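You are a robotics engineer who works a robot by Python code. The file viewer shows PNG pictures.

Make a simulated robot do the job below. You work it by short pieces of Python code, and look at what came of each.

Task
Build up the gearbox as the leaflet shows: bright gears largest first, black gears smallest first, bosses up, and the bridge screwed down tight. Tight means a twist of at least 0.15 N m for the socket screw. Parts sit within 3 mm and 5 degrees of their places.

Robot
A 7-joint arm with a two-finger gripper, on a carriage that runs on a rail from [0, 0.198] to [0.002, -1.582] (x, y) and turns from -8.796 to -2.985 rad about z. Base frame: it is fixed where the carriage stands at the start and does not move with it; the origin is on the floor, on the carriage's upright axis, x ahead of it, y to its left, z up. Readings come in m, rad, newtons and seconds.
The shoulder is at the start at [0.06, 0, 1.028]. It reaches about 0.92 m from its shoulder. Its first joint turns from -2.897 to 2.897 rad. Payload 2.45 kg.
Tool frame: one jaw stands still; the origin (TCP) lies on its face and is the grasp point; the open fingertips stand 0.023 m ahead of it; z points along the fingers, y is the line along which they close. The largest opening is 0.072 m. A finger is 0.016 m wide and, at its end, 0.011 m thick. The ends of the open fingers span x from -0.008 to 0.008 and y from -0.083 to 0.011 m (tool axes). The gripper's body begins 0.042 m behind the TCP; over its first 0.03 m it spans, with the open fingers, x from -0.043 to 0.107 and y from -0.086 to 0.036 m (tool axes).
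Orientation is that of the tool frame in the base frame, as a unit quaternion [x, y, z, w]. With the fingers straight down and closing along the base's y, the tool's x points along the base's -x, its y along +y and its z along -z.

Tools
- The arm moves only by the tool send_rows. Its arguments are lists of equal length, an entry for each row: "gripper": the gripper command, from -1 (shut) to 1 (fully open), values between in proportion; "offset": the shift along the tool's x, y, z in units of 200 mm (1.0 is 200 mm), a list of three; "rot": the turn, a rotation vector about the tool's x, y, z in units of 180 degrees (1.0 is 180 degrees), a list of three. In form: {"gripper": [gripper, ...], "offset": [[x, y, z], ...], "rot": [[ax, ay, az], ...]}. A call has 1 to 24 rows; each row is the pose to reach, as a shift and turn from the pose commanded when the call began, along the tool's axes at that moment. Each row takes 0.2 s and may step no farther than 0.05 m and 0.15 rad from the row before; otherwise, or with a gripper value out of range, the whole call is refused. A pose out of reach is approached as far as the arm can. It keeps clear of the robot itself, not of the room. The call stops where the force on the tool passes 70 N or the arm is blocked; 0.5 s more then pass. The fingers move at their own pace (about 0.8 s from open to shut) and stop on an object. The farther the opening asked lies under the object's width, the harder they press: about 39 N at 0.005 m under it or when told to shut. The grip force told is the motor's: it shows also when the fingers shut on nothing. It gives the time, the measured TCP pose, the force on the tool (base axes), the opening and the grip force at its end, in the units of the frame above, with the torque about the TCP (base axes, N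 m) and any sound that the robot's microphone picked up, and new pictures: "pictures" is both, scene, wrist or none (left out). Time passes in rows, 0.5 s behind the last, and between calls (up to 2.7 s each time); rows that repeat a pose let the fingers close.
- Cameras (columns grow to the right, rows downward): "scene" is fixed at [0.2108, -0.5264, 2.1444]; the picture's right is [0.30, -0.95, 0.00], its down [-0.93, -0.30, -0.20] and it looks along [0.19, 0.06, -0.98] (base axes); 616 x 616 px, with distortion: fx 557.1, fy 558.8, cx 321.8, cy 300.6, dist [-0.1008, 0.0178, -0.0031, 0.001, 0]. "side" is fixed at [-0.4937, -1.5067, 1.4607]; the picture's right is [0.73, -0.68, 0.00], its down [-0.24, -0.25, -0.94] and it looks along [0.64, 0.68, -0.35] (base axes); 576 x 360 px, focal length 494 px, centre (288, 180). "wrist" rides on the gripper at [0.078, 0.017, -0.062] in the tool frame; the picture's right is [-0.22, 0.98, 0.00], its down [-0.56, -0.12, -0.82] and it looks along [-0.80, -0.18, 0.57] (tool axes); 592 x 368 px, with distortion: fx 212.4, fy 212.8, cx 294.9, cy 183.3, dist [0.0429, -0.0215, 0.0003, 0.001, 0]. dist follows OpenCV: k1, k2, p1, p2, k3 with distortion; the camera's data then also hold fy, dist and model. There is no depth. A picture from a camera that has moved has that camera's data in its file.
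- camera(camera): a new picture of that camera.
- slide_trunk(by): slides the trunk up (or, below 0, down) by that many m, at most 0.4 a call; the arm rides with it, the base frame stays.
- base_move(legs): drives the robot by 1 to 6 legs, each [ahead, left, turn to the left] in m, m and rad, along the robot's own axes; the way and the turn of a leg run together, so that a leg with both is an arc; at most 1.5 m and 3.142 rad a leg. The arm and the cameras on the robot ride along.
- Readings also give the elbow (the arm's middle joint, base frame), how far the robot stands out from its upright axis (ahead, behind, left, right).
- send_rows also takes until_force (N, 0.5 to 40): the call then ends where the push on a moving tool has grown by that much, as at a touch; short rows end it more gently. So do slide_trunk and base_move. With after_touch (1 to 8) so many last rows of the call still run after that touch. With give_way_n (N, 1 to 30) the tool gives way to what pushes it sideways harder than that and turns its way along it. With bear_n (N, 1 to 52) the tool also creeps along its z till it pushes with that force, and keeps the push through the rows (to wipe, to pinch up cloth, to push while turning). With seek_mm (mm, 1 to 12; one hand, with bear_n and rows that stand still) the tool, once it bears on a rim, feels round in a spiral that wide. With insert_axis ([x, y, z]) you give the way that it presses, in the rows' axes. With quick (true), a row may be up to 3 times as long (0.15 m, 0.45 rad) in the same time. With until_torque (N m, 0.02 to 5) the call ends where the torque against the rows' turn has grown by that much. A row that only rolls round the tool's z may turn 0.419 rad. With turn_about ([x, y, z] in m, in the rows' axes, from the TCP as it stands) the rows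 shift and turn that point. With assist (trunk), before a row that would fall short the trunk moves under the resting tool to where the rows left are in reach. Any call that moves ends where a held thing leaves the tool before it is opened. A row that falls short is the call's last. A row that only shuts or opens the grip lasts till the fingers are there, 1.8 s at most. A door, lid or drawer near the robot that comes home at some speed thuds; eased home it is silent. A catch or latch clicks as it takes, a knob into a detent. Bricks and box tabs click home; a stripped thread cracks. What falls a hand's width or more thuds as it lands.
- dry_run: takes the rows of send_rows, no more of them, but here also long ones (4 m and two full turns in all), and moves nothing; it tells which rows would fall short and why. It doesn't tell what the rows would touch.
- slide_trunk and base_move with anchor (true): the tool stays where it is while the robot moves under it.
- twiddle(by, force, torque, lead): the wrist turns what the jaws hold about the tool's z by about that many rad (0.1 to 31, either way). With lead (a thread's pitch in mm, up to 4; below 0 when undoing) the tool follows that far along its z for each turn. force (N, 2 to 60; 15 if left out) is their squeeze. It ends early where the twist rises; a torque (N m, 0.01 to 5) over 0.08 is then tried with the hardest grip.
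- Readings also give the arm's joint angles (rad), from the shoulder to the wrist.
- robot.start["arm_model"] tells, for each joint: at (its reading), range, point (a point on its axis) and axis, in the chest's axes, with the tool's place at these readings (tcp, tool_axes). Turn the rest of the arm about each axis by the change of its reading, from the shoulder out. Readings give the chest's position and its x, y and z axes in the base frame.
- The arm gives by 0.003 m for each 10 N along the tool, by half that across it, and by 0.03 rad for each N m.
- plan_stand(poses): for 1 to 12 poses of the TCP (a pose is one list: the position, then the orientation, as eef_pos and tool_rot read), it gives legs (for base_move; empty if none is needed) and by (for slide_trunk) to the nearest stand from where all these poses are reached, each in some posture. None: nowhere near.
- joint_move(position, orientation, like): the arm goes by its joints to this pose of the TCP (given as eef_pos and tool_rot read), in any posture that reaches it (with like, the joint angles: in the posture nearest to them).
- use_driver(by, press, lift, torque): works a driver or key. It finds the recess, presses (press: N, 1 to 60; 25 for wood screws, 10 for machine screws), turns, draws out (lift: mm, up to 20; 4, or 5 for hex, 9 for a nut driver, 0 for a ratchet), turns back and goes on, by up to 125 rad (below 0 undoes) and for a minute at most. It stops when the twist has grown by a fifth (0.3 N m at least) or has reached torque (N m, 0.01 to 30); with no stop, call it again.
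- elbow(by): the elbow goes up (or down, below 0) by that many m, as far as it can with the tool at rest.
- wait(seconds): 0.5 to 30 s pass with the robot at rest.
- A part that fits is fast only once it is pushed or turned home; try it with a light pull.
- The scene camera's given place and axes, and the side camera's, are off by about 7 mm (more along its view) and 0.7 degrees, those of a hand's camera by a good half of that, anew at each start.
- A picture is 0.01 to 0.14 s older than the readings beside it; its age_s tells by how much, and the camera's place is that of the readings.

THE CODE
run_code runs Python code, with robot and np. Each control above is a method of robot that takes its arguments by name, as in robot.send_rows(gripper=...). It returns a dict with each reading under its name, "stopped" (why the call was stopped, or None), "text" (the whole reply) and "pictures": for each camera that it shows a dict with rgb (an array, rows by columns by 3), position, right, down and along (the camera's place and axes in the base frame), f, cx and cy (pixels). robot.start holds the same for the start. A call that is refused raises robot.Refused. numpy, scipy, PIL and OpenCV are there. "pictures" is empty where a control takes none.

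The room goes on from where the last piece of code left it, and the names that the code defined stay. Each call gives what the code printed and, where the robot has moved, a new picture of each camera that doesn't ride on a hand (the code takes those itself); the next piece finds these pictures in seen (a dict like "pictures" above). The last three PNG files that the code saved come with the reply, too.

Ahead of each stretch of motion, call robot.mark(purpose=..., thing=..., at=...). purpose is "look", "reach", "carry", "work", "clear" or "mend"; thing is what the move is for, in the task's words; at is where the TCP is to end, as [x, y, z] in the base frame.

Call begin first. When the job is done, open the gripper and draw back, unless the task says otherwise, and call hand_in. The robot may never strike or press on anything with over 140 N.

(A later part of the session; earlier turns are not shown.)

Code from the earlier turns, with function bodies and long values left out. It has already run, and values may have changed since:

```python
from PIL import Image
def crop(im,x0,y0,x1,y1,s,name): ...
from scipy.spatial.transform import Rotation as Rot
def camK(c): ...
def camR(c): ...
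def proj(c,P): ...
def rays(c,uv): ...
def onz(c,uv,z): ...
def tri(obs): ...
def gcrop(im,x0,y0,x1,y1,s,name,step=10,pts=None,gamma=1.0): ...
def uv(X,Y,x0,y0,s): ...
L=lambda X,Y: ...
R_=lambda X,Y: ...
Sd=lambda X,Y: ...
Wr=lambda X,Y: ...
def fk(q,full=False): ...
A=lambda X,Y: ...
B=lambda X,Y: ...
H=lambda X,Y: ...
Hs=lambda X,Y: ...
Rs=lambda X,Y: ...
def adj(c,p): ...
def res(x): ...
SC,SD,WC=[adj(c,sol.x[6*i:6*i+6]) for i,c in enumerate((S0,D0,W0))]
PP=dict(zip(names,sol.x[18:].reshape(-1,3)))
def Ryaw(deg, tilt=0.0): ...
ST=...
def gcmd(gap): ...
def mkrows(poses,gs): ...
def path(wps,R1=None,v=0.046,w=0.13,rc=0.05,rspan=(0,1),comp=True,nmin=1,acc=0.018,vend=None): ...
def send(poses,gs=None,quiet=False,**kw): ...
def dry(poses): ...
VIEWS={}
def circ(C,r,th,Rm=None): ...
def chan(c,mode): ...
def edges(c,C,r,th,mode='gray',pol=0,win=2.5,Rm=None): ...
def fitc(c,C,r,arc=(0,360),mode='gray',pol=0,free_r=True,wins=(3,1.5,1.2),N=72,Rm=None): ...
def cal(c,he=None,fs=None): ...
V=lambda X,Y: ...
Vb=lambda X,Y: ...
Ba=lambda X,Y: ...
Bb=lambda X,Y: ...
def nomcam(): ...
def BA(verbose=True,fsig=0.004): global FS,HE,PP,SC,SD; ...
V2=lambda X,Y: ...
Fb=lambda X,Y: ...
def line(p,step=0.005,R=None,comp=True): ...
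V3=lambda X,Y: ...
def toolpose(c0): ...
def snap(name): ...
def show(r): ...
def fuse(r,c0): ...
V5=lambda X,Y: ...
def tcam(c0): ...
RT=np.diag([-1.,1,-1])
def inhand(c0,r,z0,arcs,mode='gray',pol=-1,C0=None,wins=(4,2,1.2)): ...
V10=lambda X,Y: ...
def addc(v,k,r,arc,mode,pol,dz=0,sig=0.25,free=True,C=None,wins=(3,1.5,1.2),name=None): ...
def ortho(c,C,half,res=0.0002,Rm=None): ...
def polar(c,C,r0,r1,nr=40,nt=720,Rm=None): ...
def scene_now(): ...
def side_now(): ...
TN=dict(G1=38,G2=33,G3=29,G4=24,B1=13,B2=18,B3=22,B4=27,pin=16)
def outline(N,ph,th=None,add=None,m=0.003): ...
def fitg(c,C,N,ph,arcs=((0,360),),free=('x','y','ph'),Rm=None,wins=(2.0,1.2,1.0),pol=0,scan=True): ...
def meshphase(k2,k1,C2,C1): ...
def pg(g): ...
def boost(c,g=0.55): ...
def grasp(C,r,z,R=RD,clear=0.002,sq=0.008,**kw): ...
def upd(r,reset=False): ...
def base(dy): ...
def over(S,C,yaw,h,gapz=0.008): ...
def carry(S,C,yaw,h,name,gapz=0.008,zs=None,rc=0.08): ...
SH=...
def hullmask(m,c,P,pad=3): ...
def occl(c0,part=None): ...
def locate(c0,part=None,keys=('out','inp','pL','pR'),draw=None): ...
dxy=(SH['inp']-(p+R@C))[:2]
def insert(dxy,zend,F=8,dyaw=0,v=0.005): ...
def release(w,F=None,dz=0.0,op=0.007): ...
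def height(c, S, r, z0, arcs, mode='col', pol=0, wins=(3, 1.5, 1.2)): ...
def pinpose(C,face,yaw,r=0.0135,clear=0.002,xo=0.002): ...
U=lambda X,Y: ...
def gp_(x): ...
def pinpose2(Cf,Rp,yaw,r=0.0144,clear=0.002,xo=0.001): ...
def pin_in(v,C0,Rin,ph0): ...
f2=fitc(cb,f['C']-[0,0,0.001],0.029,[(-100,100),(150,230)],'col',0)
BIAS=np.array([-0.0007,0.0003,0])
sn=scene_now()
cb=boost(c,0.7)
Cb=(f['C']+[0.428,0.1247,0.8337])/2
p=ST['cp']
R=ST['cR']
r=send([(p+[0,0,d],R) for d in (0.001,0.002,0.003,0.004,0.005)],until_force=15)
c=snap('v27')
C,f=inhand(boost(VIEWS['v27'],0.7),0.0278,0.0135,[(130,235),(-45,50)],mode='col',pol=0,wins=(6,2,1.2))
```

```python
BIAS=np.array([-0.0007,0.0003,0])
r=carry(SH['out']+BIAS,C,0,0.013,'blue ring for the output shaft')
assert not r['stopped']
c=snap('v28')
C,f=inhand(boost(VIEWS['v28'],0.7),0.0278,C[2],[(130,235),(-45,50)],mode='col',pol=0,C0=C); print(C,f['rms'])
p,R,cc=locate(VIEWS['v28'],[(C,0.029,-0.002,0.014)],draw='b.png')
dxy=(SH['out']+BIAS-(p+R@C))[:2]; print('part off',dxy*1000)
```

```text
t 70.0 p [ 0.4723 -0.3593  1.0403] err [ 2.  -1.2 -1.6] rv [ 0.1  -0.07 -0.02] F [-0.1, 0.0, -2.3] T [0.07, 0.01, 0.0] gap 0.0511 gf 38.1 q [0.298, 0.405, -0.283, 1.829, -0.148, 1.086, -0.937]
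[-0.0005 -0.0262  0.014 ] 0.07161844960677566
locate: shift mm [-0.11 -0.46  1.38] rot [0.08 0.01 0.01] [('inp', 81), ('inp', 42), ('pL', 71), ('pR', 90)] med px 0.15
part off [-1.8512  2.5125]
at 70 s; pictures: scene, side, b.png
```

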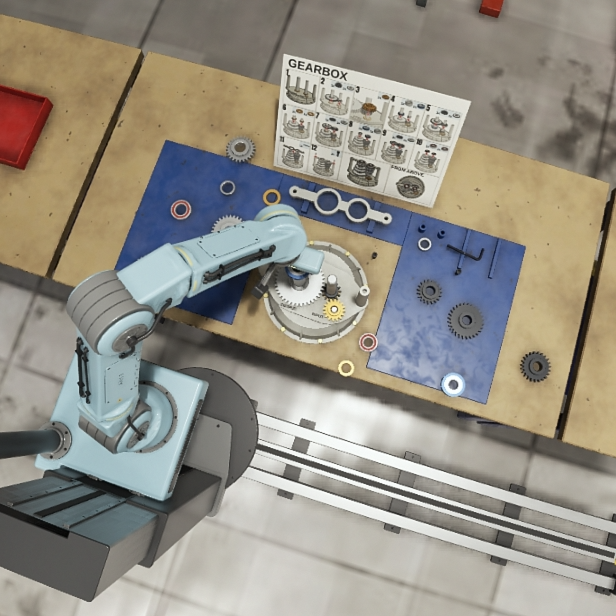

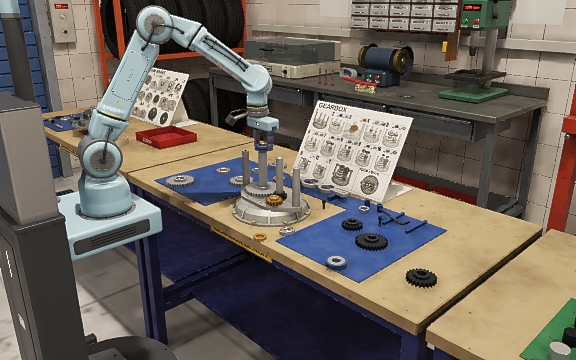

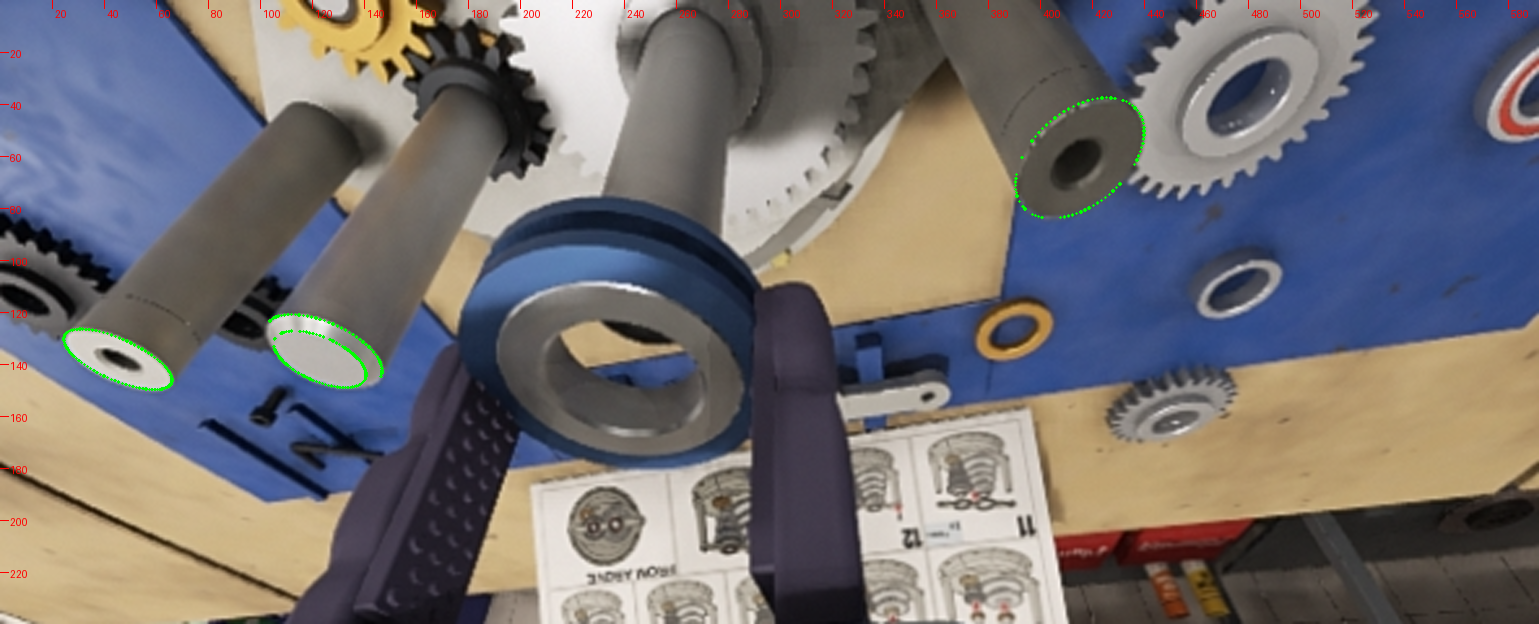

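```python
def release(w,shift=0.001,F=None,dz=0.0,op=0.007):
    F=np.array(ST['last']['contact_force'] if F is None else F)
    d=np.r_[np.clip(F[:2]*0.00018,-0.001,0.001),dz]; p=ST['cp']+d; R=ST['cR']; g0=ST['g']
    pre=[(p,R),(p,R)] if np.linalg.norm(d)>0.0003 else []
    return send(pre+[(p+R[:,1]*shift,R)],[g0]*len(pre)+[gcmd(w+op)])
r=insert(dxy,0.9672)
assert not r['stopped']
r=release(0.056,shift=0.0035,op=0.008)
c=snap('v29'); cb=boost(c,0.7)
f=fitc(cb,[0.4715,-0.3837,0.906],0.0279,[(90,270)],'col',0,wins=(4,2,1.2)); print(f['C'],f['r'],f['rms'])
gcrop(cb['rgb'],100,0,400,200,5,'b.png',pts=f['fit'])
```

```text
t 71.6 p [ 0.4697 -0.3568  1.0318] err [0. 0. 0.] rv [-0.09 -0.23 -0.04] F [2.3, -1.4, -0.3] T [-0.01, -0.04, 0.04] gap 0.0511 gf 38.2 q [0.291, 0.405, -0.283, 1.861, -0.136, 1.035, -0.916]
   > stopped in row 6: the force on the tool changed by as much as was asked; the commanded pose now lies on the row's line, as far along as the tool got
Traceback (most recent call last):
  File "code54", line 8, in <module>
    assert not r['stopped']
           ^^^^^^^^^^^^^^^^
AssertionError
at 72 s; pictures: scene, side
```

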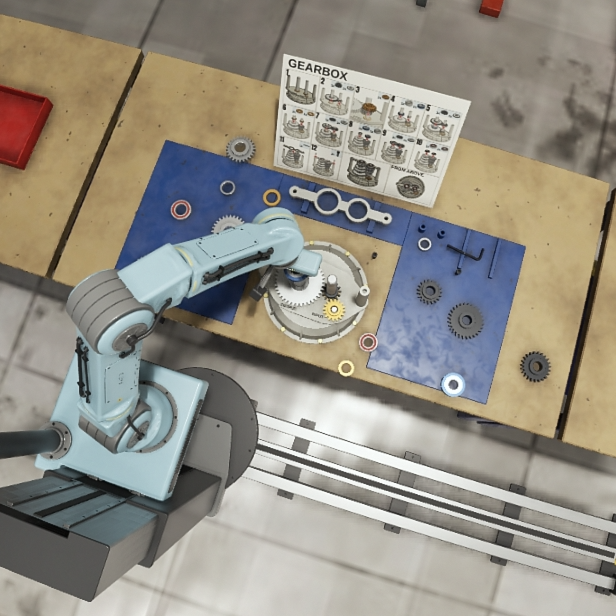

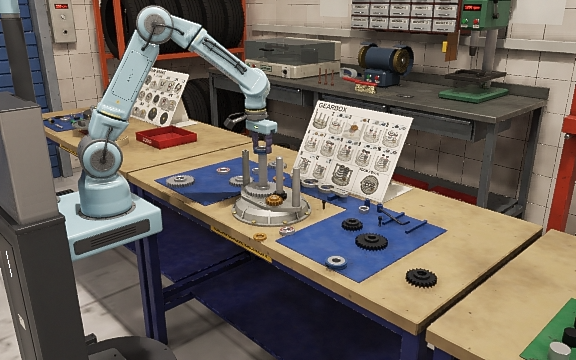

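```python
c=snap('v29')
C,f=inhand(boost(VIEWS['v29'],0.7),0.0278,C[2],[(130,235),(-45,50)],mode='col',pol=0,C0=C); print(C,f['rms'])
p,R,cc=locate(VIEWS['v29'],[(C,0.029,-0.002,0.014)])
print('part',p+R@C,'off',(SH['out']-(p+R@C))*1000)
t=boost(tcam(VIEWS['v29']),0.7)
fh=fitc(t,C-[0,0,0.001],0.0218,[(0,60),(120,360)],'yel',-1,Rm=RT); print('hub',fh['C'],fh['r'],fh['rms'])
gcrop(boost(c,0.6)['rgb'],165,70,305,190,9,'b.png',pts=list(proj(cc,circ(SH['out'],0.0116,np.linspace(0,6.28,40))))+list(fh['fit']))
```

```text
[-0.0004 -0.0261  0.0139] 0.08326050391601758
locate: shift mm [-0.25 -0.07 -0.53] rot [-0.27 -0.01  0.01] [('inp', 76), ('inp', 41), ('pL', 75), ('pR', 88)] med px 0.12
part [ 0.47   -0.3831  1.0176] off [  1.5335  -0.623  -11.0713]
hub [ 0.0002 -0.0258  0.0129] 0.0218760832277437 0.17048980718542853
at 72 s; pictures: b.png
```

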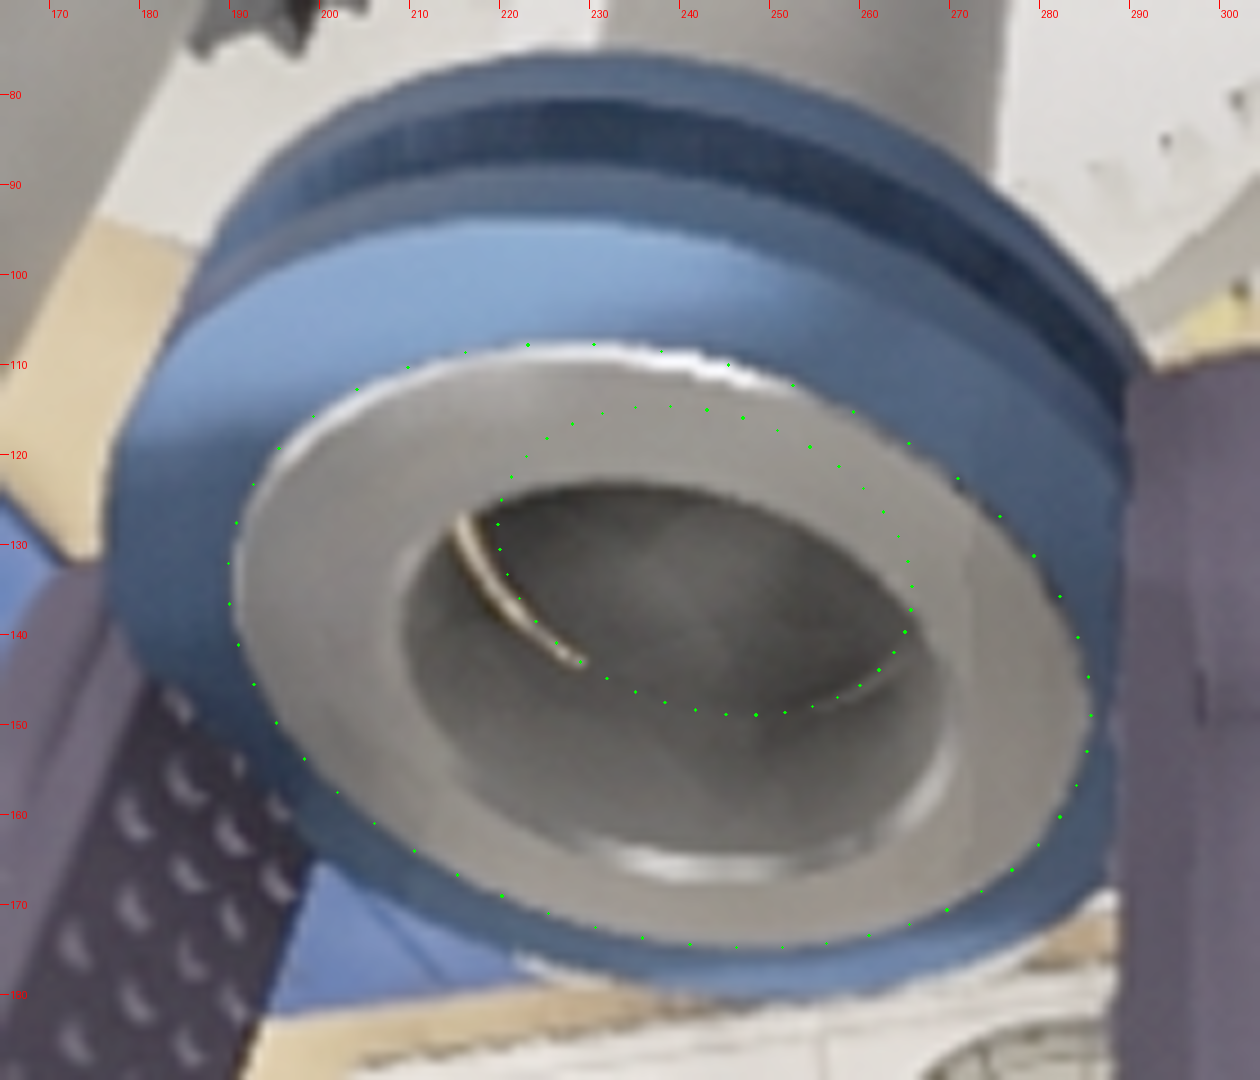

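```python
BIAS=np.array([-0.0001,0.0,0])
def insert(dxy,zend,F=15,dyaw=0,v=0.005,drift=(-0.0006,0.0003),z1=0.003):
    xy=ST['p'][:2]+dxy; R=Rot.from_euler('z',dyaw,degrees=True).as_matrix()@ST['R']
    xe=xy+np.array(drift)*(ST['p'][2]-zend)/0.08
    ps=path([[*xy,ST['p'][2]-z1],[*xe,zend]],R,v=v,acc=0.002,rc=0.002,vend=0.003,rspan=(0,0.08))
    return send(ps,until_force=F)
r=insert(np.array([0.0013,-0.0006]),0.9675,z1=0.0005)
assert not r['stopped']
r=release(0.056,shift=0.0035,op=0.008)
c=snap('v30'); cb=boost(c,0.7)
f=fitc(cb,[0.4715,-0.3837,0.906],0.0279,[(90,270)],'col',0,wins=(4,2,1.2)); print(f['C'],f['r'],f['rms'])
gcrop(cb['rgb'],100,0,400,200,5,'b.png',pts=f['fit'])
```

```text
t 74.9 p [ 0.4707 -0.3561  0.9669] err [ 0.2  1.1 -0.6] rv [-0.11 -0.08  0.02] F [1.0, -2.8, -1.8] T [-0.07, -0.01, 0.03] gap 0.0511 gf 38.5 q [0.314, 0.508, -0.253, 1.925, -0.044, 0.85, -0.894]
t 76.0 p [ 0.4713 -0.3533  0.9673] err [ 0.5  0.9 -0.2] rv [-0.02 -0.04  0.08] F [0.1, 0.7, -0.8] T [-0.02, 0.0, 0.0] gap 0.064 gf 0.0 q [0.311, 0.504, -0.251, 1.927, -0.042, 0.853, -0.892]
[ 0.4723 -0.3832  0.906 ] 0.02857567922910446 0.19303445814529183
at 76 s; pictures: scene, side, b.png
```

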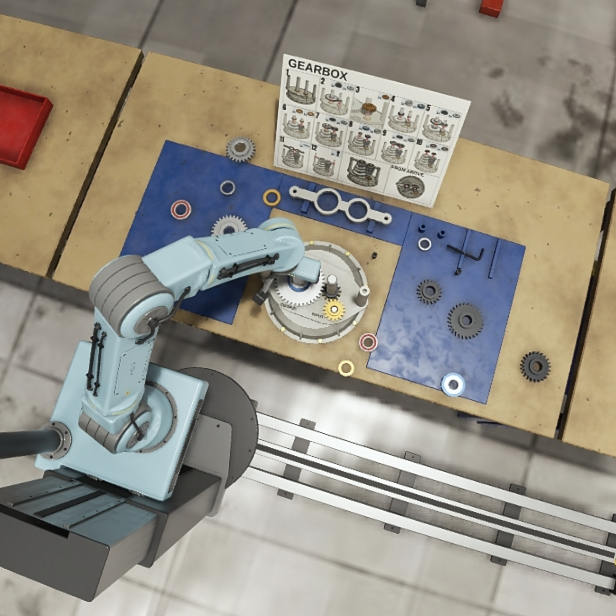

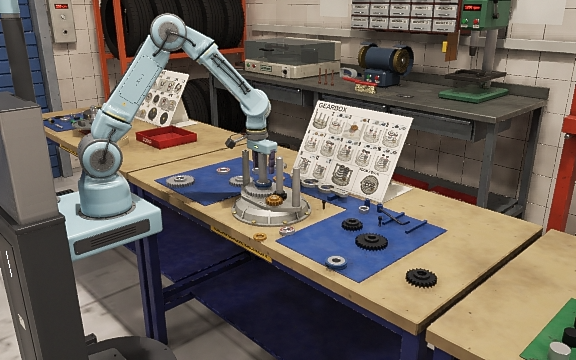

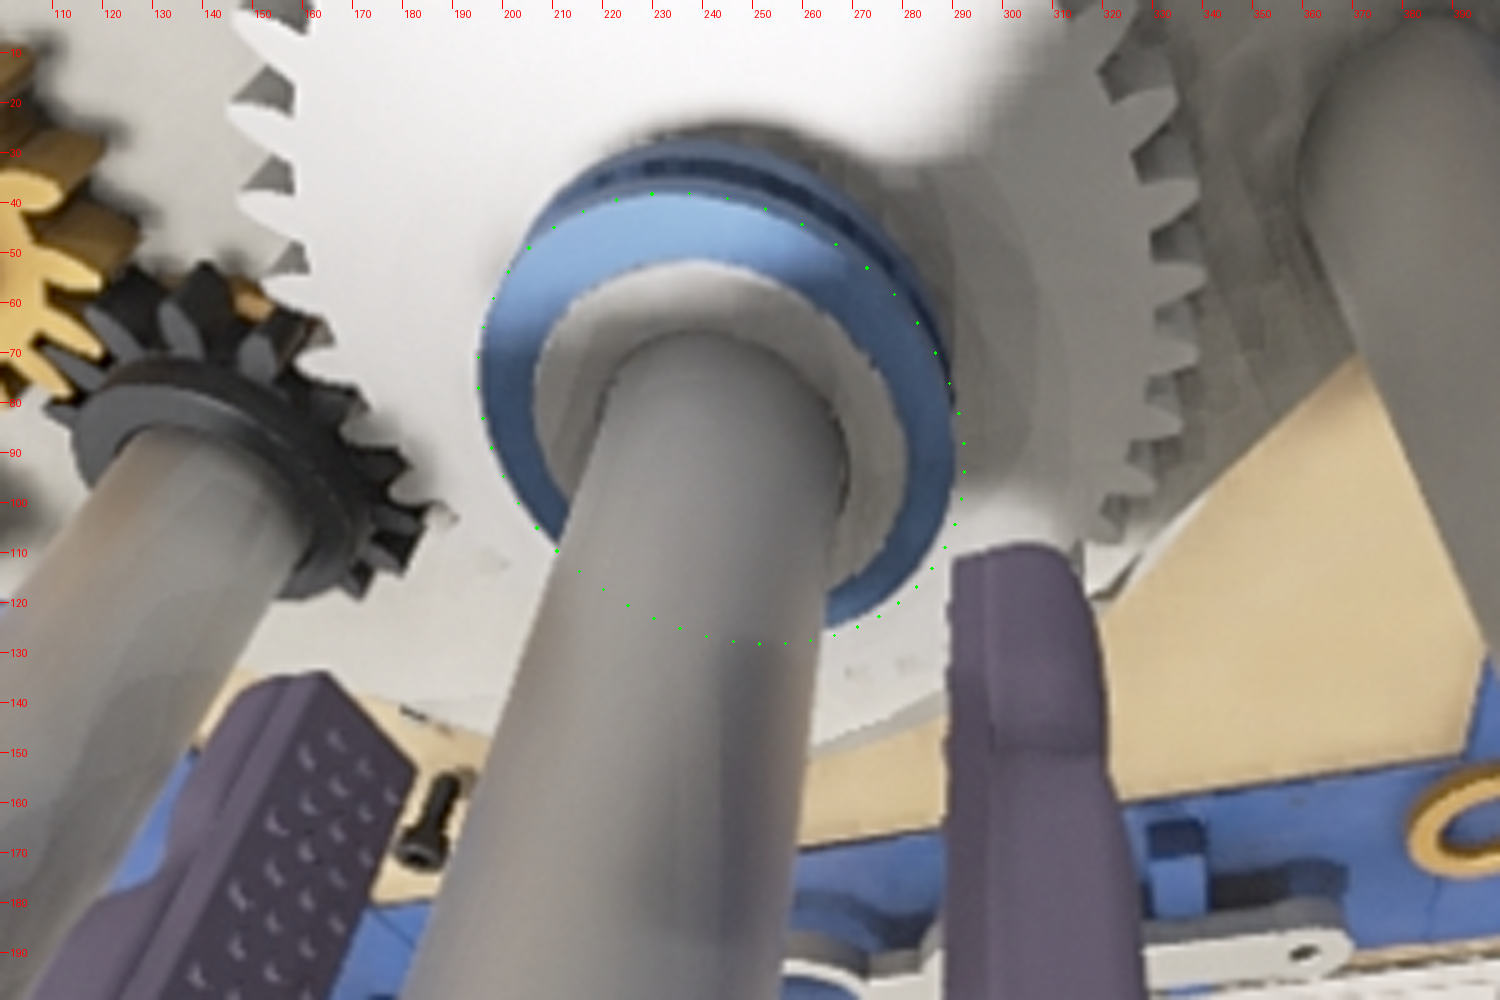

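```python
print('key end',tri([(SC,R_(637,277)),(SD,Rs(630,264))]),'cups',tri([(SC,R_(515,184)),(SD,Rs(516,175))])[0],tri([(SC,R_(613,213)),(SD,Rs(630,221))])[0])
def rise(z=1.05,thing=''):
    p=ST['p']; robot.mark(purpose='clear',thing=thing,at=[float(p[0]),float(p[1]),z])
    return send(path([[p[0],p[1],z]],None))
def hover(k,r,gap,zg,name,h=0.04,yaw=0,up=True,C=None,zs=1.06):
    C=PP[k] if C is None else C; R=Ryaw(yaw); hv=np.array([C[0],C[1],zg+h])+R[:,1]*(r+0.004); p=ST['p']
    robot.mark(purpose='reach',thing=name,at=[float(hv[0]),float(hv[1]),zg])
    d=np.r_[(hv-p)[:2],0]; L=np.linalg.norm(d); wps=[]; rc=[]
    if p[2]<1.04: wps.append([p[0],p[1],zs+0.01]); rc.append(0.03)
    # stay high until clear of the posts, then slant down
    t=0.0
    for t in np.linspace(0,1,41):
        q=p+d*t
        if np.hypot(q[0]-0.4715,max(0,q[1]+0.2977-0.03,-0.5349-q[1]-0.01))>0.085: break
    if 0.02<t*L<L-0.03: wps.append([*(p+d*t)[:2],zs-0.01]); rc.append(0.05)
    wps.append([hv[0],hv[1],min(zs-0.01,hv[2]+0.06)]); rc.append(0.05); wps.append(hv)
    ps=path(wps,R,rc=rc,rspan=(0.2,0.85),vend=0.012)
    n0=3 if p[2]<1.04 else 0
    return send(ps,[ST['g']]*n0+[gcmd(gap)]*(len(ps)-n0))
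rise(thing='blue ring for the output shaft')
robot.mark(purpose='reach',thing='silver spacer for the input shaft',at=[0.6626,-0.626,0.849])
base(-0.2)
r=hover('spS',0.0163,0.044,0.849,'silver spacer for the input shaft')
c=snap('v31'); cb=boost(c,0.8)
f=fitc(cb,PP['spS'],0.0163,[(0,360)],'col',0,wins=(4,2,1.2)); print(f['C'],f['r'],f['rms'])
print(height(cb,f['C'],f['r'],0.824,[(150,220)]))
gcrop(cb['rgb'],130,0,430,220,5,'b.png',pts=f['fit'])
```

```text
key end (array([ 0.6734, -0.6978,  0.848 ]), [array([ 0., -0.]), array([-0.,  0.])]) cups [ 0.6998 -0.6277  0.852 ] [ 0.7007 -0.6777  0.8497]
t 77.3 p [ 0.4707 -0.3538  1.0494] err [-0.1  0.4 -0.8] rv [-0.02 -0.01  0.1 ] F [0.8, 0.1, -0.6] T [0.0, 0.0, -0.01] gap 0.064 gf 0.0 q [0.291, 0.386, -0.274, 1.827, -0.175, 1.108, -0.92]
t 79.1 p [ 0.4717 -0.5589  1.0492] err [0. 0. 0.] rv [0.04 0.03 0.16] F [-0.5, 0.2, 0.1] T [0.02, 0.02, 0.0] gap 0.064 gf 0.1 q [0.291, 0.386, -0.274, 1.827, -0.173, 1.108, -0.922]
[0.0019, -0.3337, 1.0281] [1.0, 0.0014, 0.0]
t 81.5 p [ 0.6636 -0.6232  0.8895] err [1.2 0.9 0.5] rv [0.02 0.01 0.04] F [-0.2, -0.2, -0.2] T [0.01, -0.01, 0.01] gap 0.0438 gf 0.1 q [0.358, 1.045, -0.199, 1.059, -0.145, 1.241, -0.901]
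[ 0.6635 -0.6432  0.8385] 0.015866698519080513 0.08905054754963973
(np.float64(0.826), 0.07)
at 81 s; pictures: scene, side, b.png
```

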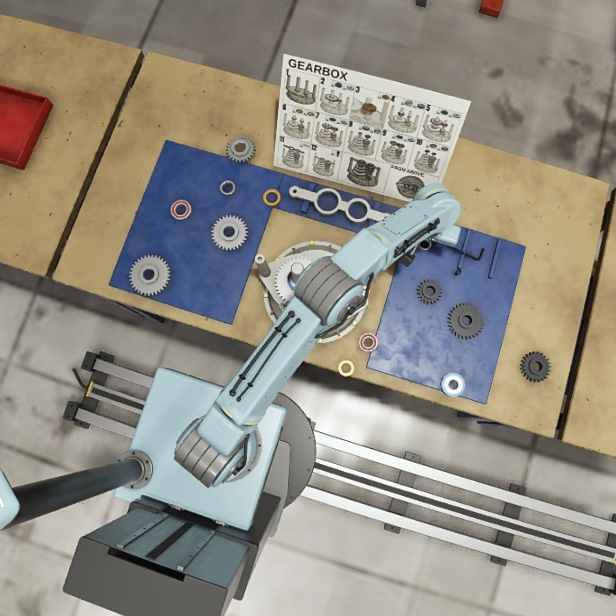

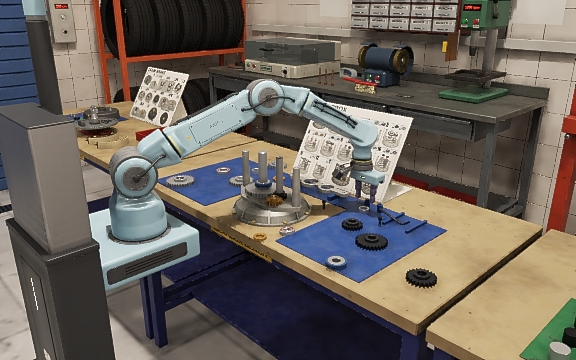

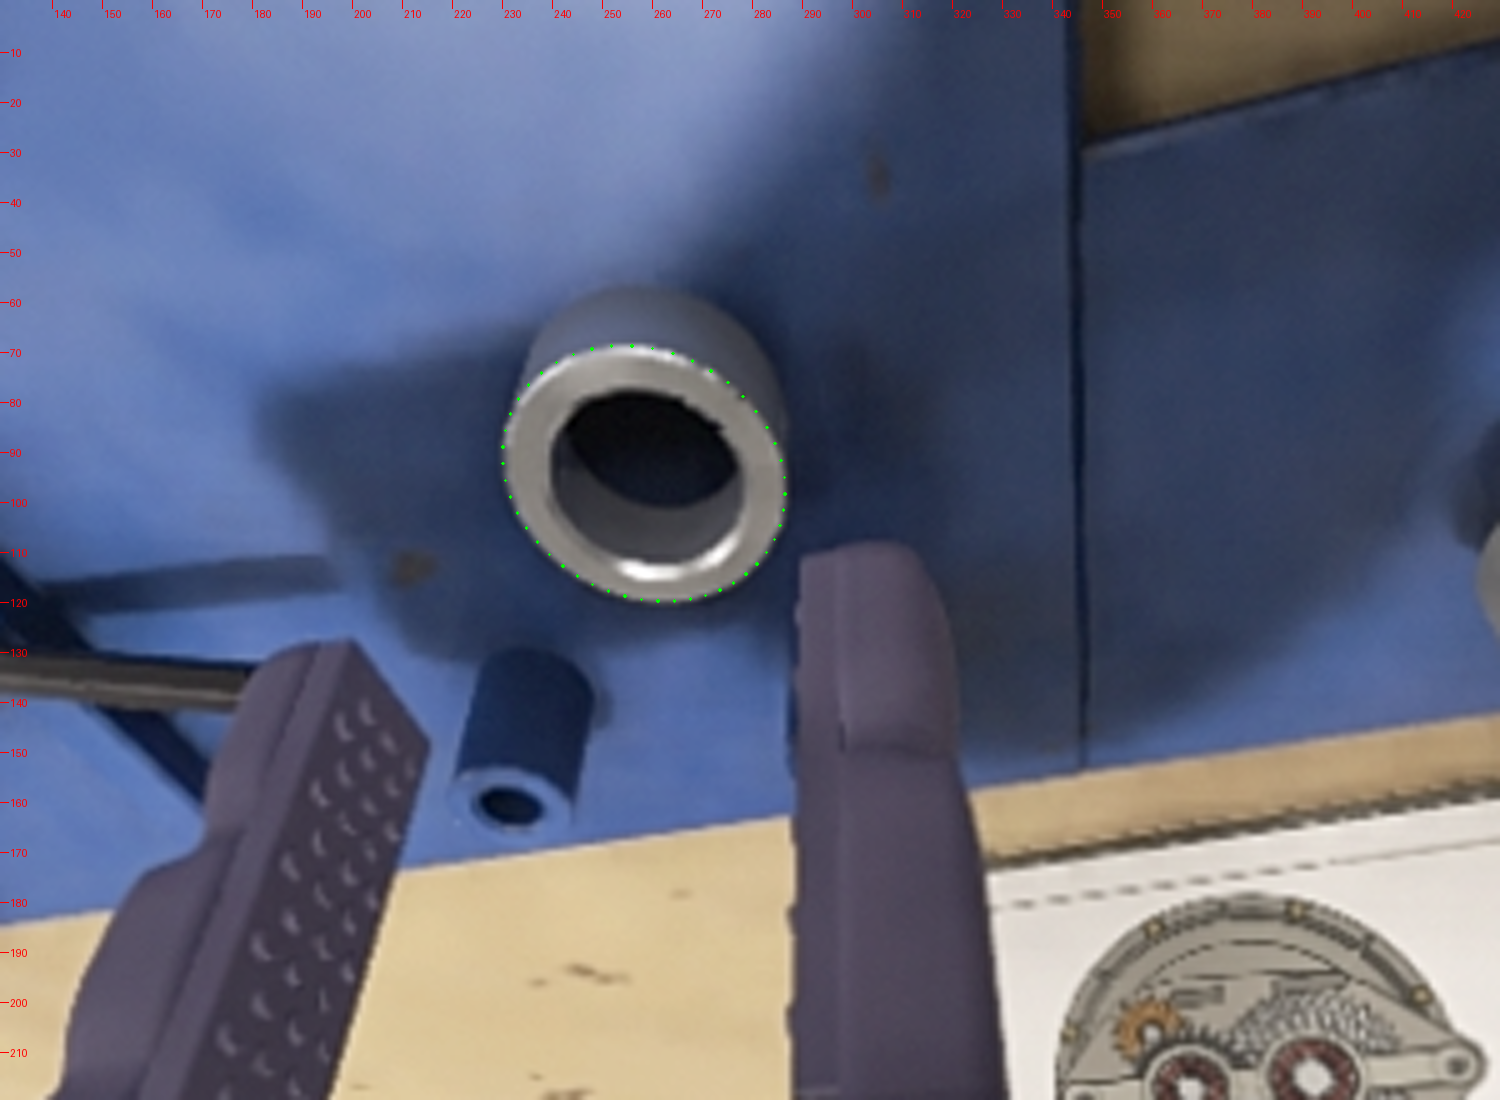

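```python
def carry(S,C,yaw,h,name,gapz=0.007,zs=None,zend=0.968):
    t,R=over(S,C,yaw,h,gapz); p=ST['p']; zs=zs or t[2]+0.012
    d=np.r_[(t-p)[:2],0]; L=np.linalg.norm(d)
    ps=path([[p[0],p[1],zs],[t[0],t[1],zs],t],R,rc=[min(0.17,max(0.05,L-0.15)),0.02],acc=0.011,vend=0.009,rspan=(0.1,0.85))
    ps=[((ST['cp']*0.7+ps[0][0]*0.3),ST['cR'])]+ps
    robot.mark(purpose='carry',thing=name,at=[float(t[0]),float(t[1]),zend])
    return send(ps)
ARC=[(130,235),(-45,50)]
r=grasp(f['C'],0.016,0.8503,sq=1)
c=snap('v32')
C,f=inhand(boost(VIEWS['v32'],0.8),0.0159,0.0125,ARC,mode='col',pol=0); print(C,f['rms'])
gcrop(boost(c,0.8)['rgb'][::-1,::-1].copy(),0,90,420,260,3.7,'a.png')
assert 0.027<r['finger_gap']<0.0317 and abs(C[0])<0.003
r=carry(SH['inp']+BIAS,C,0,0.014,'silver spacer for the input shaft')
assert not r['stopped']
c=snap('v33')
C,f=inhand(boost(VIEWS['v33'],0.8),0.0159,C[2],ARC,mode='col',pol=0,C0=C); print(C,f['rms'])
p,R,cc=locate(VIEWS['v33'],[(C,0.017,-0.001,0.015)],draw='b.png')
dxy=(SH['inp']+BIAS-(p+R@C))[:2]; print('part off',dxy*1000)
```

```text
t 83.4 p [ 0.6621 -0.6286  0.8491] err [-0.2 -0.8 -0.7] rv [0.04 0.09 0.07] F [-0.6, -0.7, -0.6] T [0.02, -0.01, 0.03] gap 0.0299 gf 38.5 q [0.372, 1.105, -0.187, 1.061, -0.12, 1.169, -0.887]
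[-0.0008 -0.0155  0.0116] 0.07406724479994616
t 86.8 p [ 0.4702 -0.4474  1.0413] err [-0.6 -1.8  1.5] rv [ 0.02 -0.01  0.01] F [0.7, -0.1, -0.8] T [0.01, -0.01, -0.03] gap 0.0299 gf 38.8 q [0.051, 0.302, -0.265, 1.988, -0.164, 1.009, -0.641]
[-0.0033 -0.0164  0.0139] 0.15496364734487011
locate: shift mm [-0.11 -0.64  0.02] rot [ 0.1  -0.12  0.04] [('out', 70), ('out', 34), ('inp', 7), ('pL', 20), ('pR', 90)] med px 0.2
part off [-2.0645  2.4378]
at 87 s; pictures: scene, side, a.png, b.png
```

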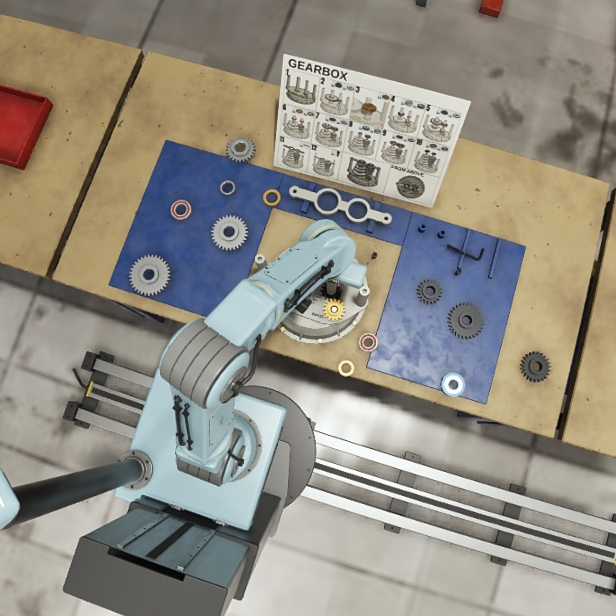

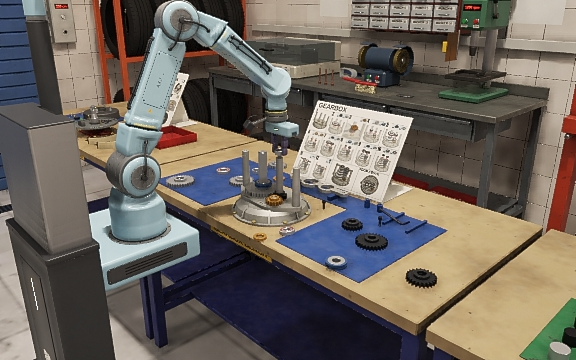

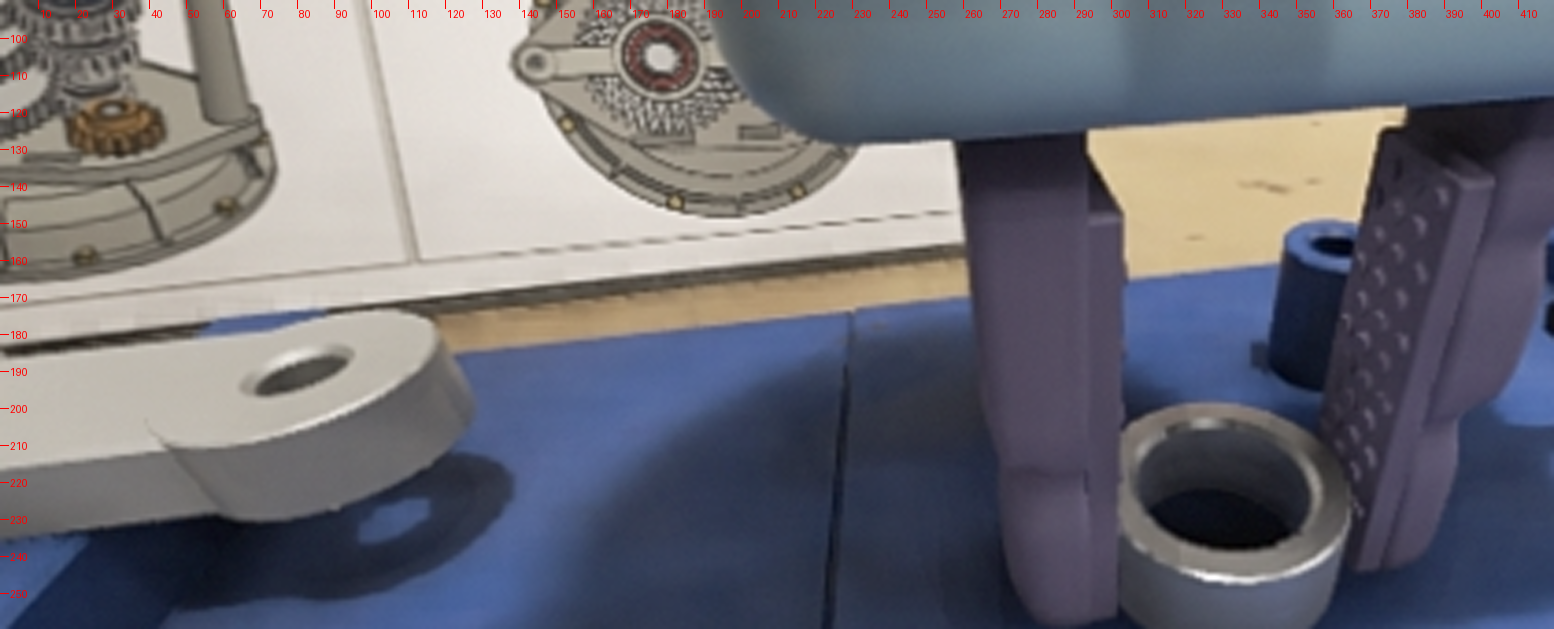

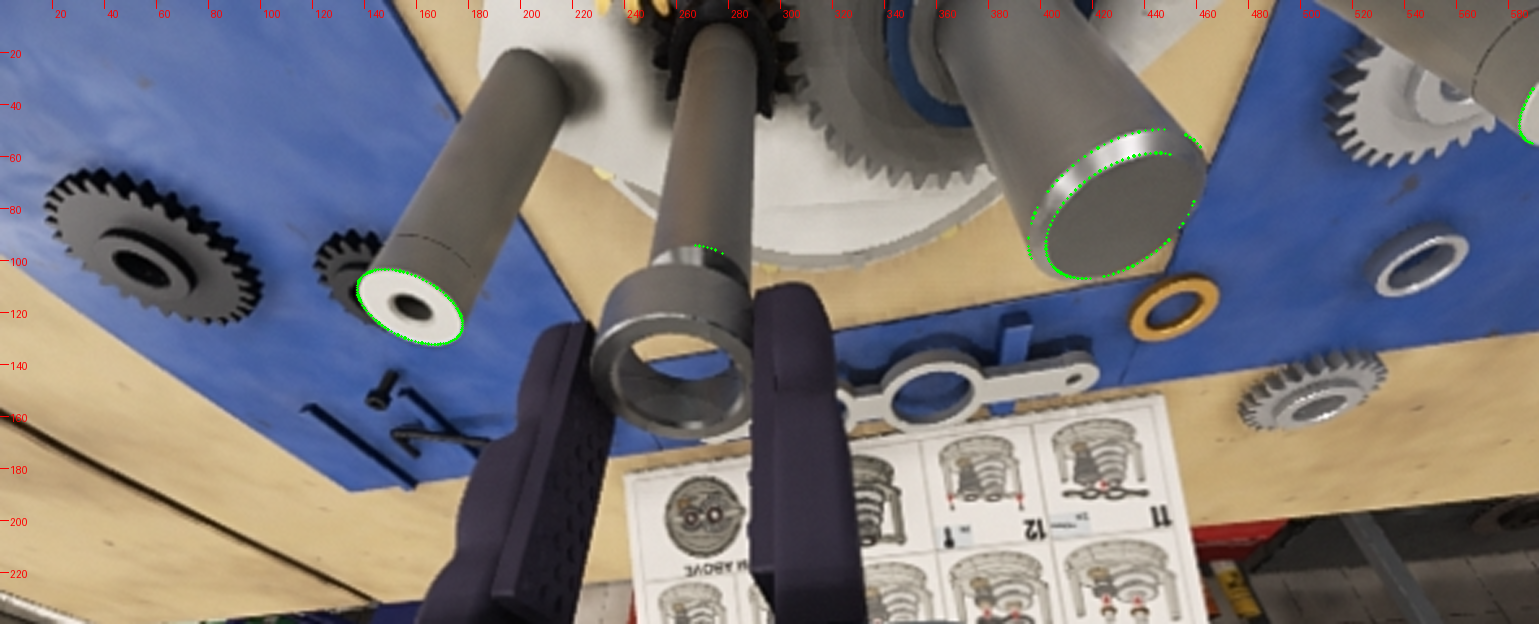

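```python
ims=[]
for v in ('v32','v33'):
    t=boost(tcam(VIEWS[v]),0.8)
    f=fitc(t,[-0.0008,-0.0155,0.0116],0.0159,[(-60,60)],'col',0,Rm=RT,free_r=False,wins=(2,1.2)); print(v,'far arc',f['C'],f['rms'])
    fb=fitc(t,[-0.0008,-0.0155,0.0256],0.0159,[(140,230)],'col',0,Rm=RT,free_r=False,wins=(2,1.2)); print(v,'bottom',fb['C'],fb['rms'])
    ims.append(np.array(gcrop(t['rgb'],215,85,305,180,8,None,pts=list(f['fit'])+list(fb['fit']))))
Image.fromarray(np.hstack(ims)).save('b.png')
```

```text
v32 far arc [-0.0007 -0.0155  0.0116] 0.0893850708082657
v32 bottom [-0.0014 -0.0158  0.0256] 0.055223478328895854
v33 far arc [-0.0005 -0.0155  0.0116] 0.12401952946900278
v33 bottom [-0.0015 -0.0156  0.0256] 0.08738726771245676
at 87 s; pictures: b.png
```

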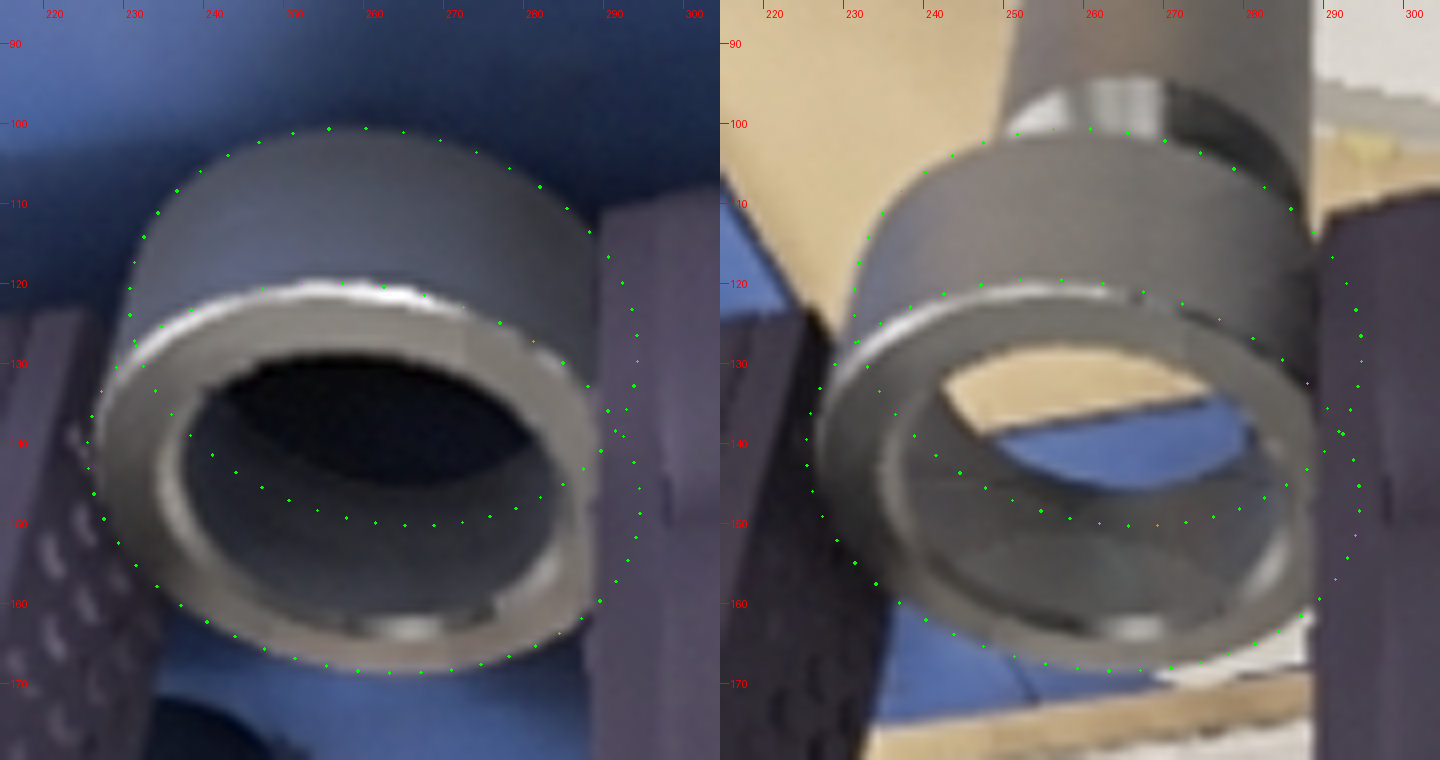

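```python
C=np.array([-0.0008,-0.0155,0.0116])
dxy=(SH['inp']+BIAS-(p+R@C))[:2]; print('part off',dxy*1000)
r=insert(dxy,0.9675,drift=(-0.0004,0.0001))
assert not r['stopped']
r=release(0.032,shift=0.002,op=0.007)
c=snap('v34'); cb=boost(c,0.7)
f=fitc(cb,[0.4715,-0.4619,0.907],0.0159,[(90,270)],'col',0,wins=(4,2,1.2)); print(f['C'],f['r'],f['rms'])
gcrop(cb['rgb'],150,0,450,200,5,'b.png',pts=f['fit'])
```

```text
part off [0.4427 1.5655]
t 90.5 p [ 0.4698 -0.4446  0.9671] err [-1.1 -0.7  1.1] rv [-0.01 -0.04 -0.05] F [-0.3, -3.0, 0.4] T [-0.05, -0.03, -0.01] gap 0.0299 gf 38.6 q [0.077, 0.422, -0.234, 2.084, -0.04, 0.756, -0.607]
t 91.7 p [ 0.4703 -0.4437  0.9668] err [-0.5 -1.2  0.9] rv [-0.   -0.06 -0.03] F [-0.1, -0.6, 0.6] T [-0.01, 0.03, -0.03] gap 0.039 gf 0.0 q [0.075, 0.422, -0.232, 2.082, -0.04, 0.757, -0.606]
[ 0.4719 -0.4617  0.907 ] 0.0160060893415645 0.24316329341251475
at 92 s; pictures: scene, side, b.png
```

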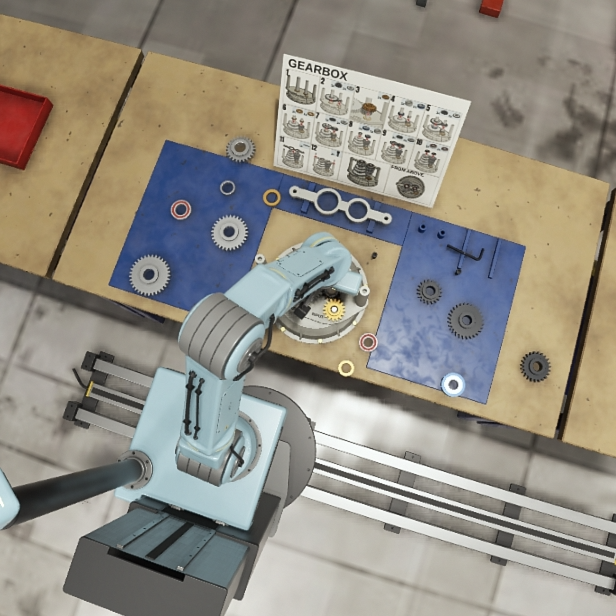

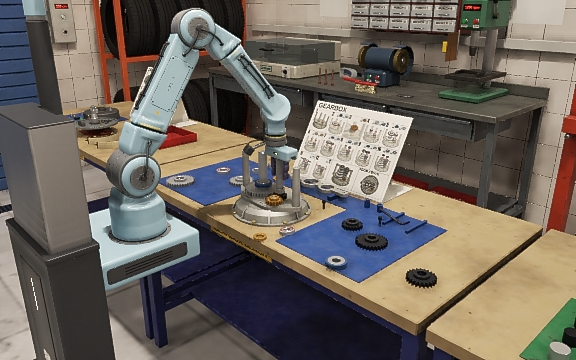

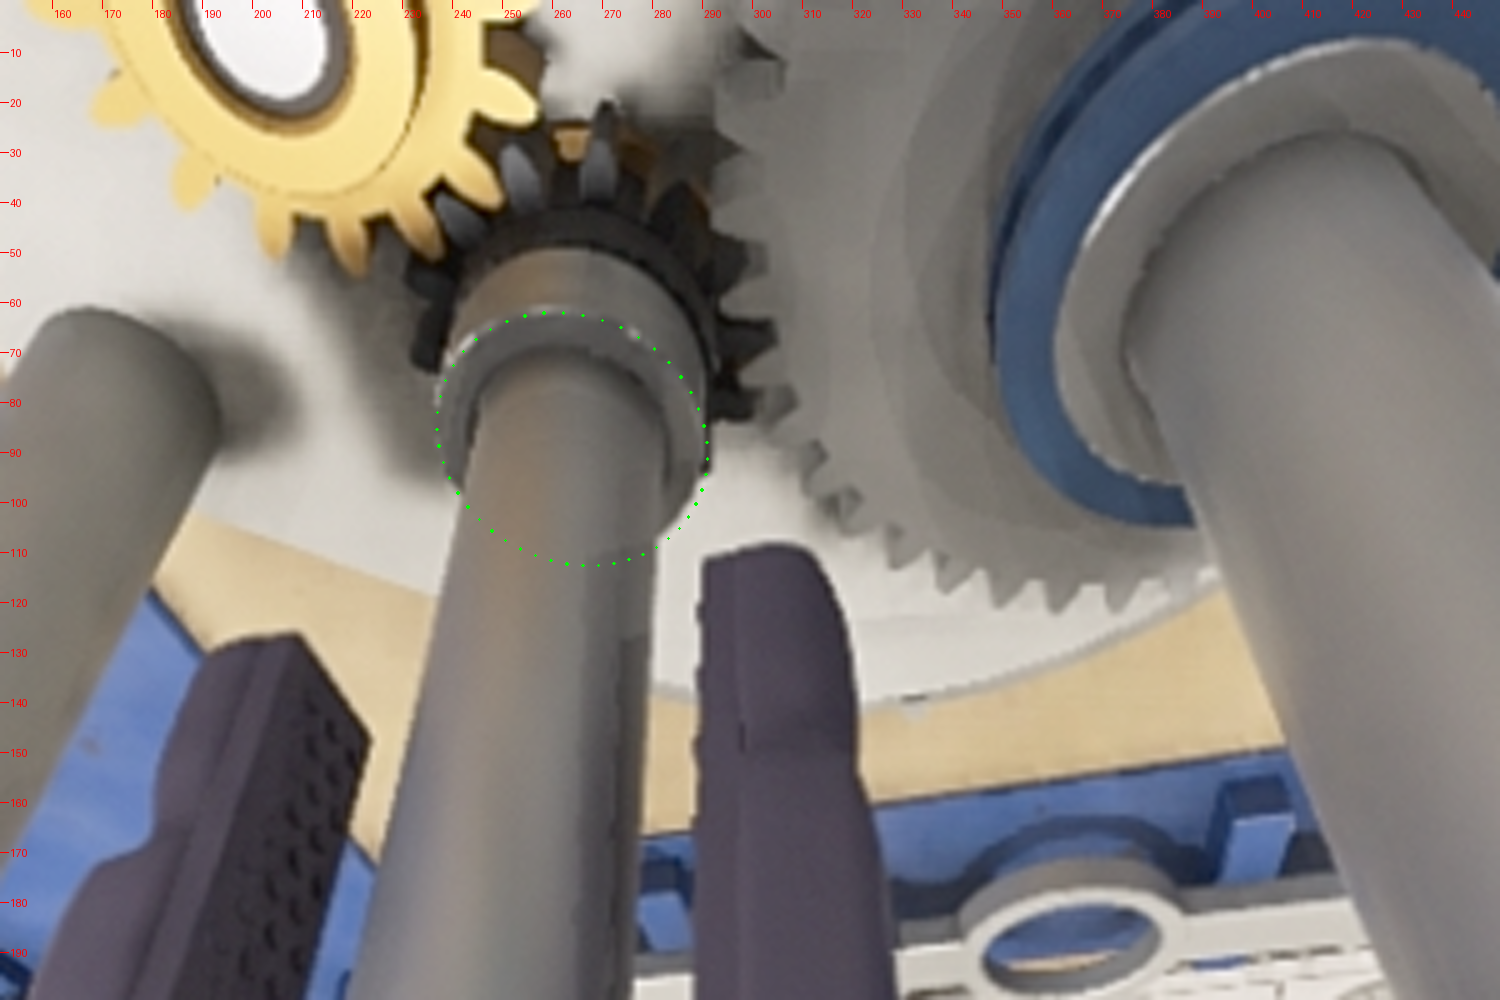

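```python
BIAS=np.array([-0.0001,-0.0002,0])
RB=dict(G1=.0228,G2=.0228,G3=.0228,G4=.0228,B1=.0169,B2=.020,B3=.020,B4=.020)
def look_gear(k,v,tilt=True,draw='b.png'):
    c=snap(v); cb=boost(c,0.8 if k[0]=='G' else 0.55); N=TN[k]
    f=fitc(cb,PP[k],RB[k],[(120,240),(-50,50)],'col',0,wins=(5,2,1.2))
    f3=fitc(cb,f['C'],(0.0151 if k[0]=='G' else 0.0122),[(90,270)],'gray',1,wins=(4,2,1.2))
    g=fitg(cb,f['C']-[0,0,0.0075],N,0,[(0,360)],free=('x','y','z','ph'),pol=0,wins=(2,1.5,1)); 
    print('boss',f['C'],round(f['r'],4),round(f['rms'],2),'bore',f3['C'],round(f3['r'],4)); pg(g)
    if tilt: pg(fitg(cb,g['C'],N,np.radians(g['ph']),[(0,360)],free=('x','y','z','ph','rx','ry'),pol=0,wins=(2,1.5,1),scan=False))
    gcrop(cb['rgb'],120,0,380,170,5.5,draw,pts=list(f['fit'])+list(g['fit'])); return f,g
r=hover('G2',0.023,0.058,0.8607,'second bright gear')
f,g=look_gear('G2','v35')
```

```text
t 95.6 p [0.3852 0.0067 0.9017] err [-0.9 -1.6  1.9] rv [-0.01 -0.07 -0.02] F [0.1, 0.3, -0.2] T [0.03, 0.01, -0.03] gap 0.0581 gf 0.1 q [-0.799, 0.616, 0.014, 1.963, -0.187, 0.651, 0.663]
boss [ 0.3857 -0.0199  0.844 ] 0.023 0.13 bore [ 0.3853 -0.0197  0.844 ] 0.014
{'C': array([ 0.3854, -0.0197,  0.8371]), 'ph': np.float64(2.17878012266266), 'prm': {'x': -0.3, 'y': 0.25, 'z': 0.58, 'ph': 1.88}, 'rms': 0.12, 'n': 221, 'scan': (np.float64(10.08), np.float64(5.42))}
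{'C': array([ 0.3855, -0.0197,  0.837 ]), 'ph': np.float64(2.1323432313325084), 'prm': {'x': 0.02, 'y': 0.0, 'z': -0.05, 'ph': -0.04, 'rx': -0.11, 'ry': 0.02}, 'rms': 0.12, 'n': 221, 'scan': None}
at 96 s; pictures: scene, side, b.png
```

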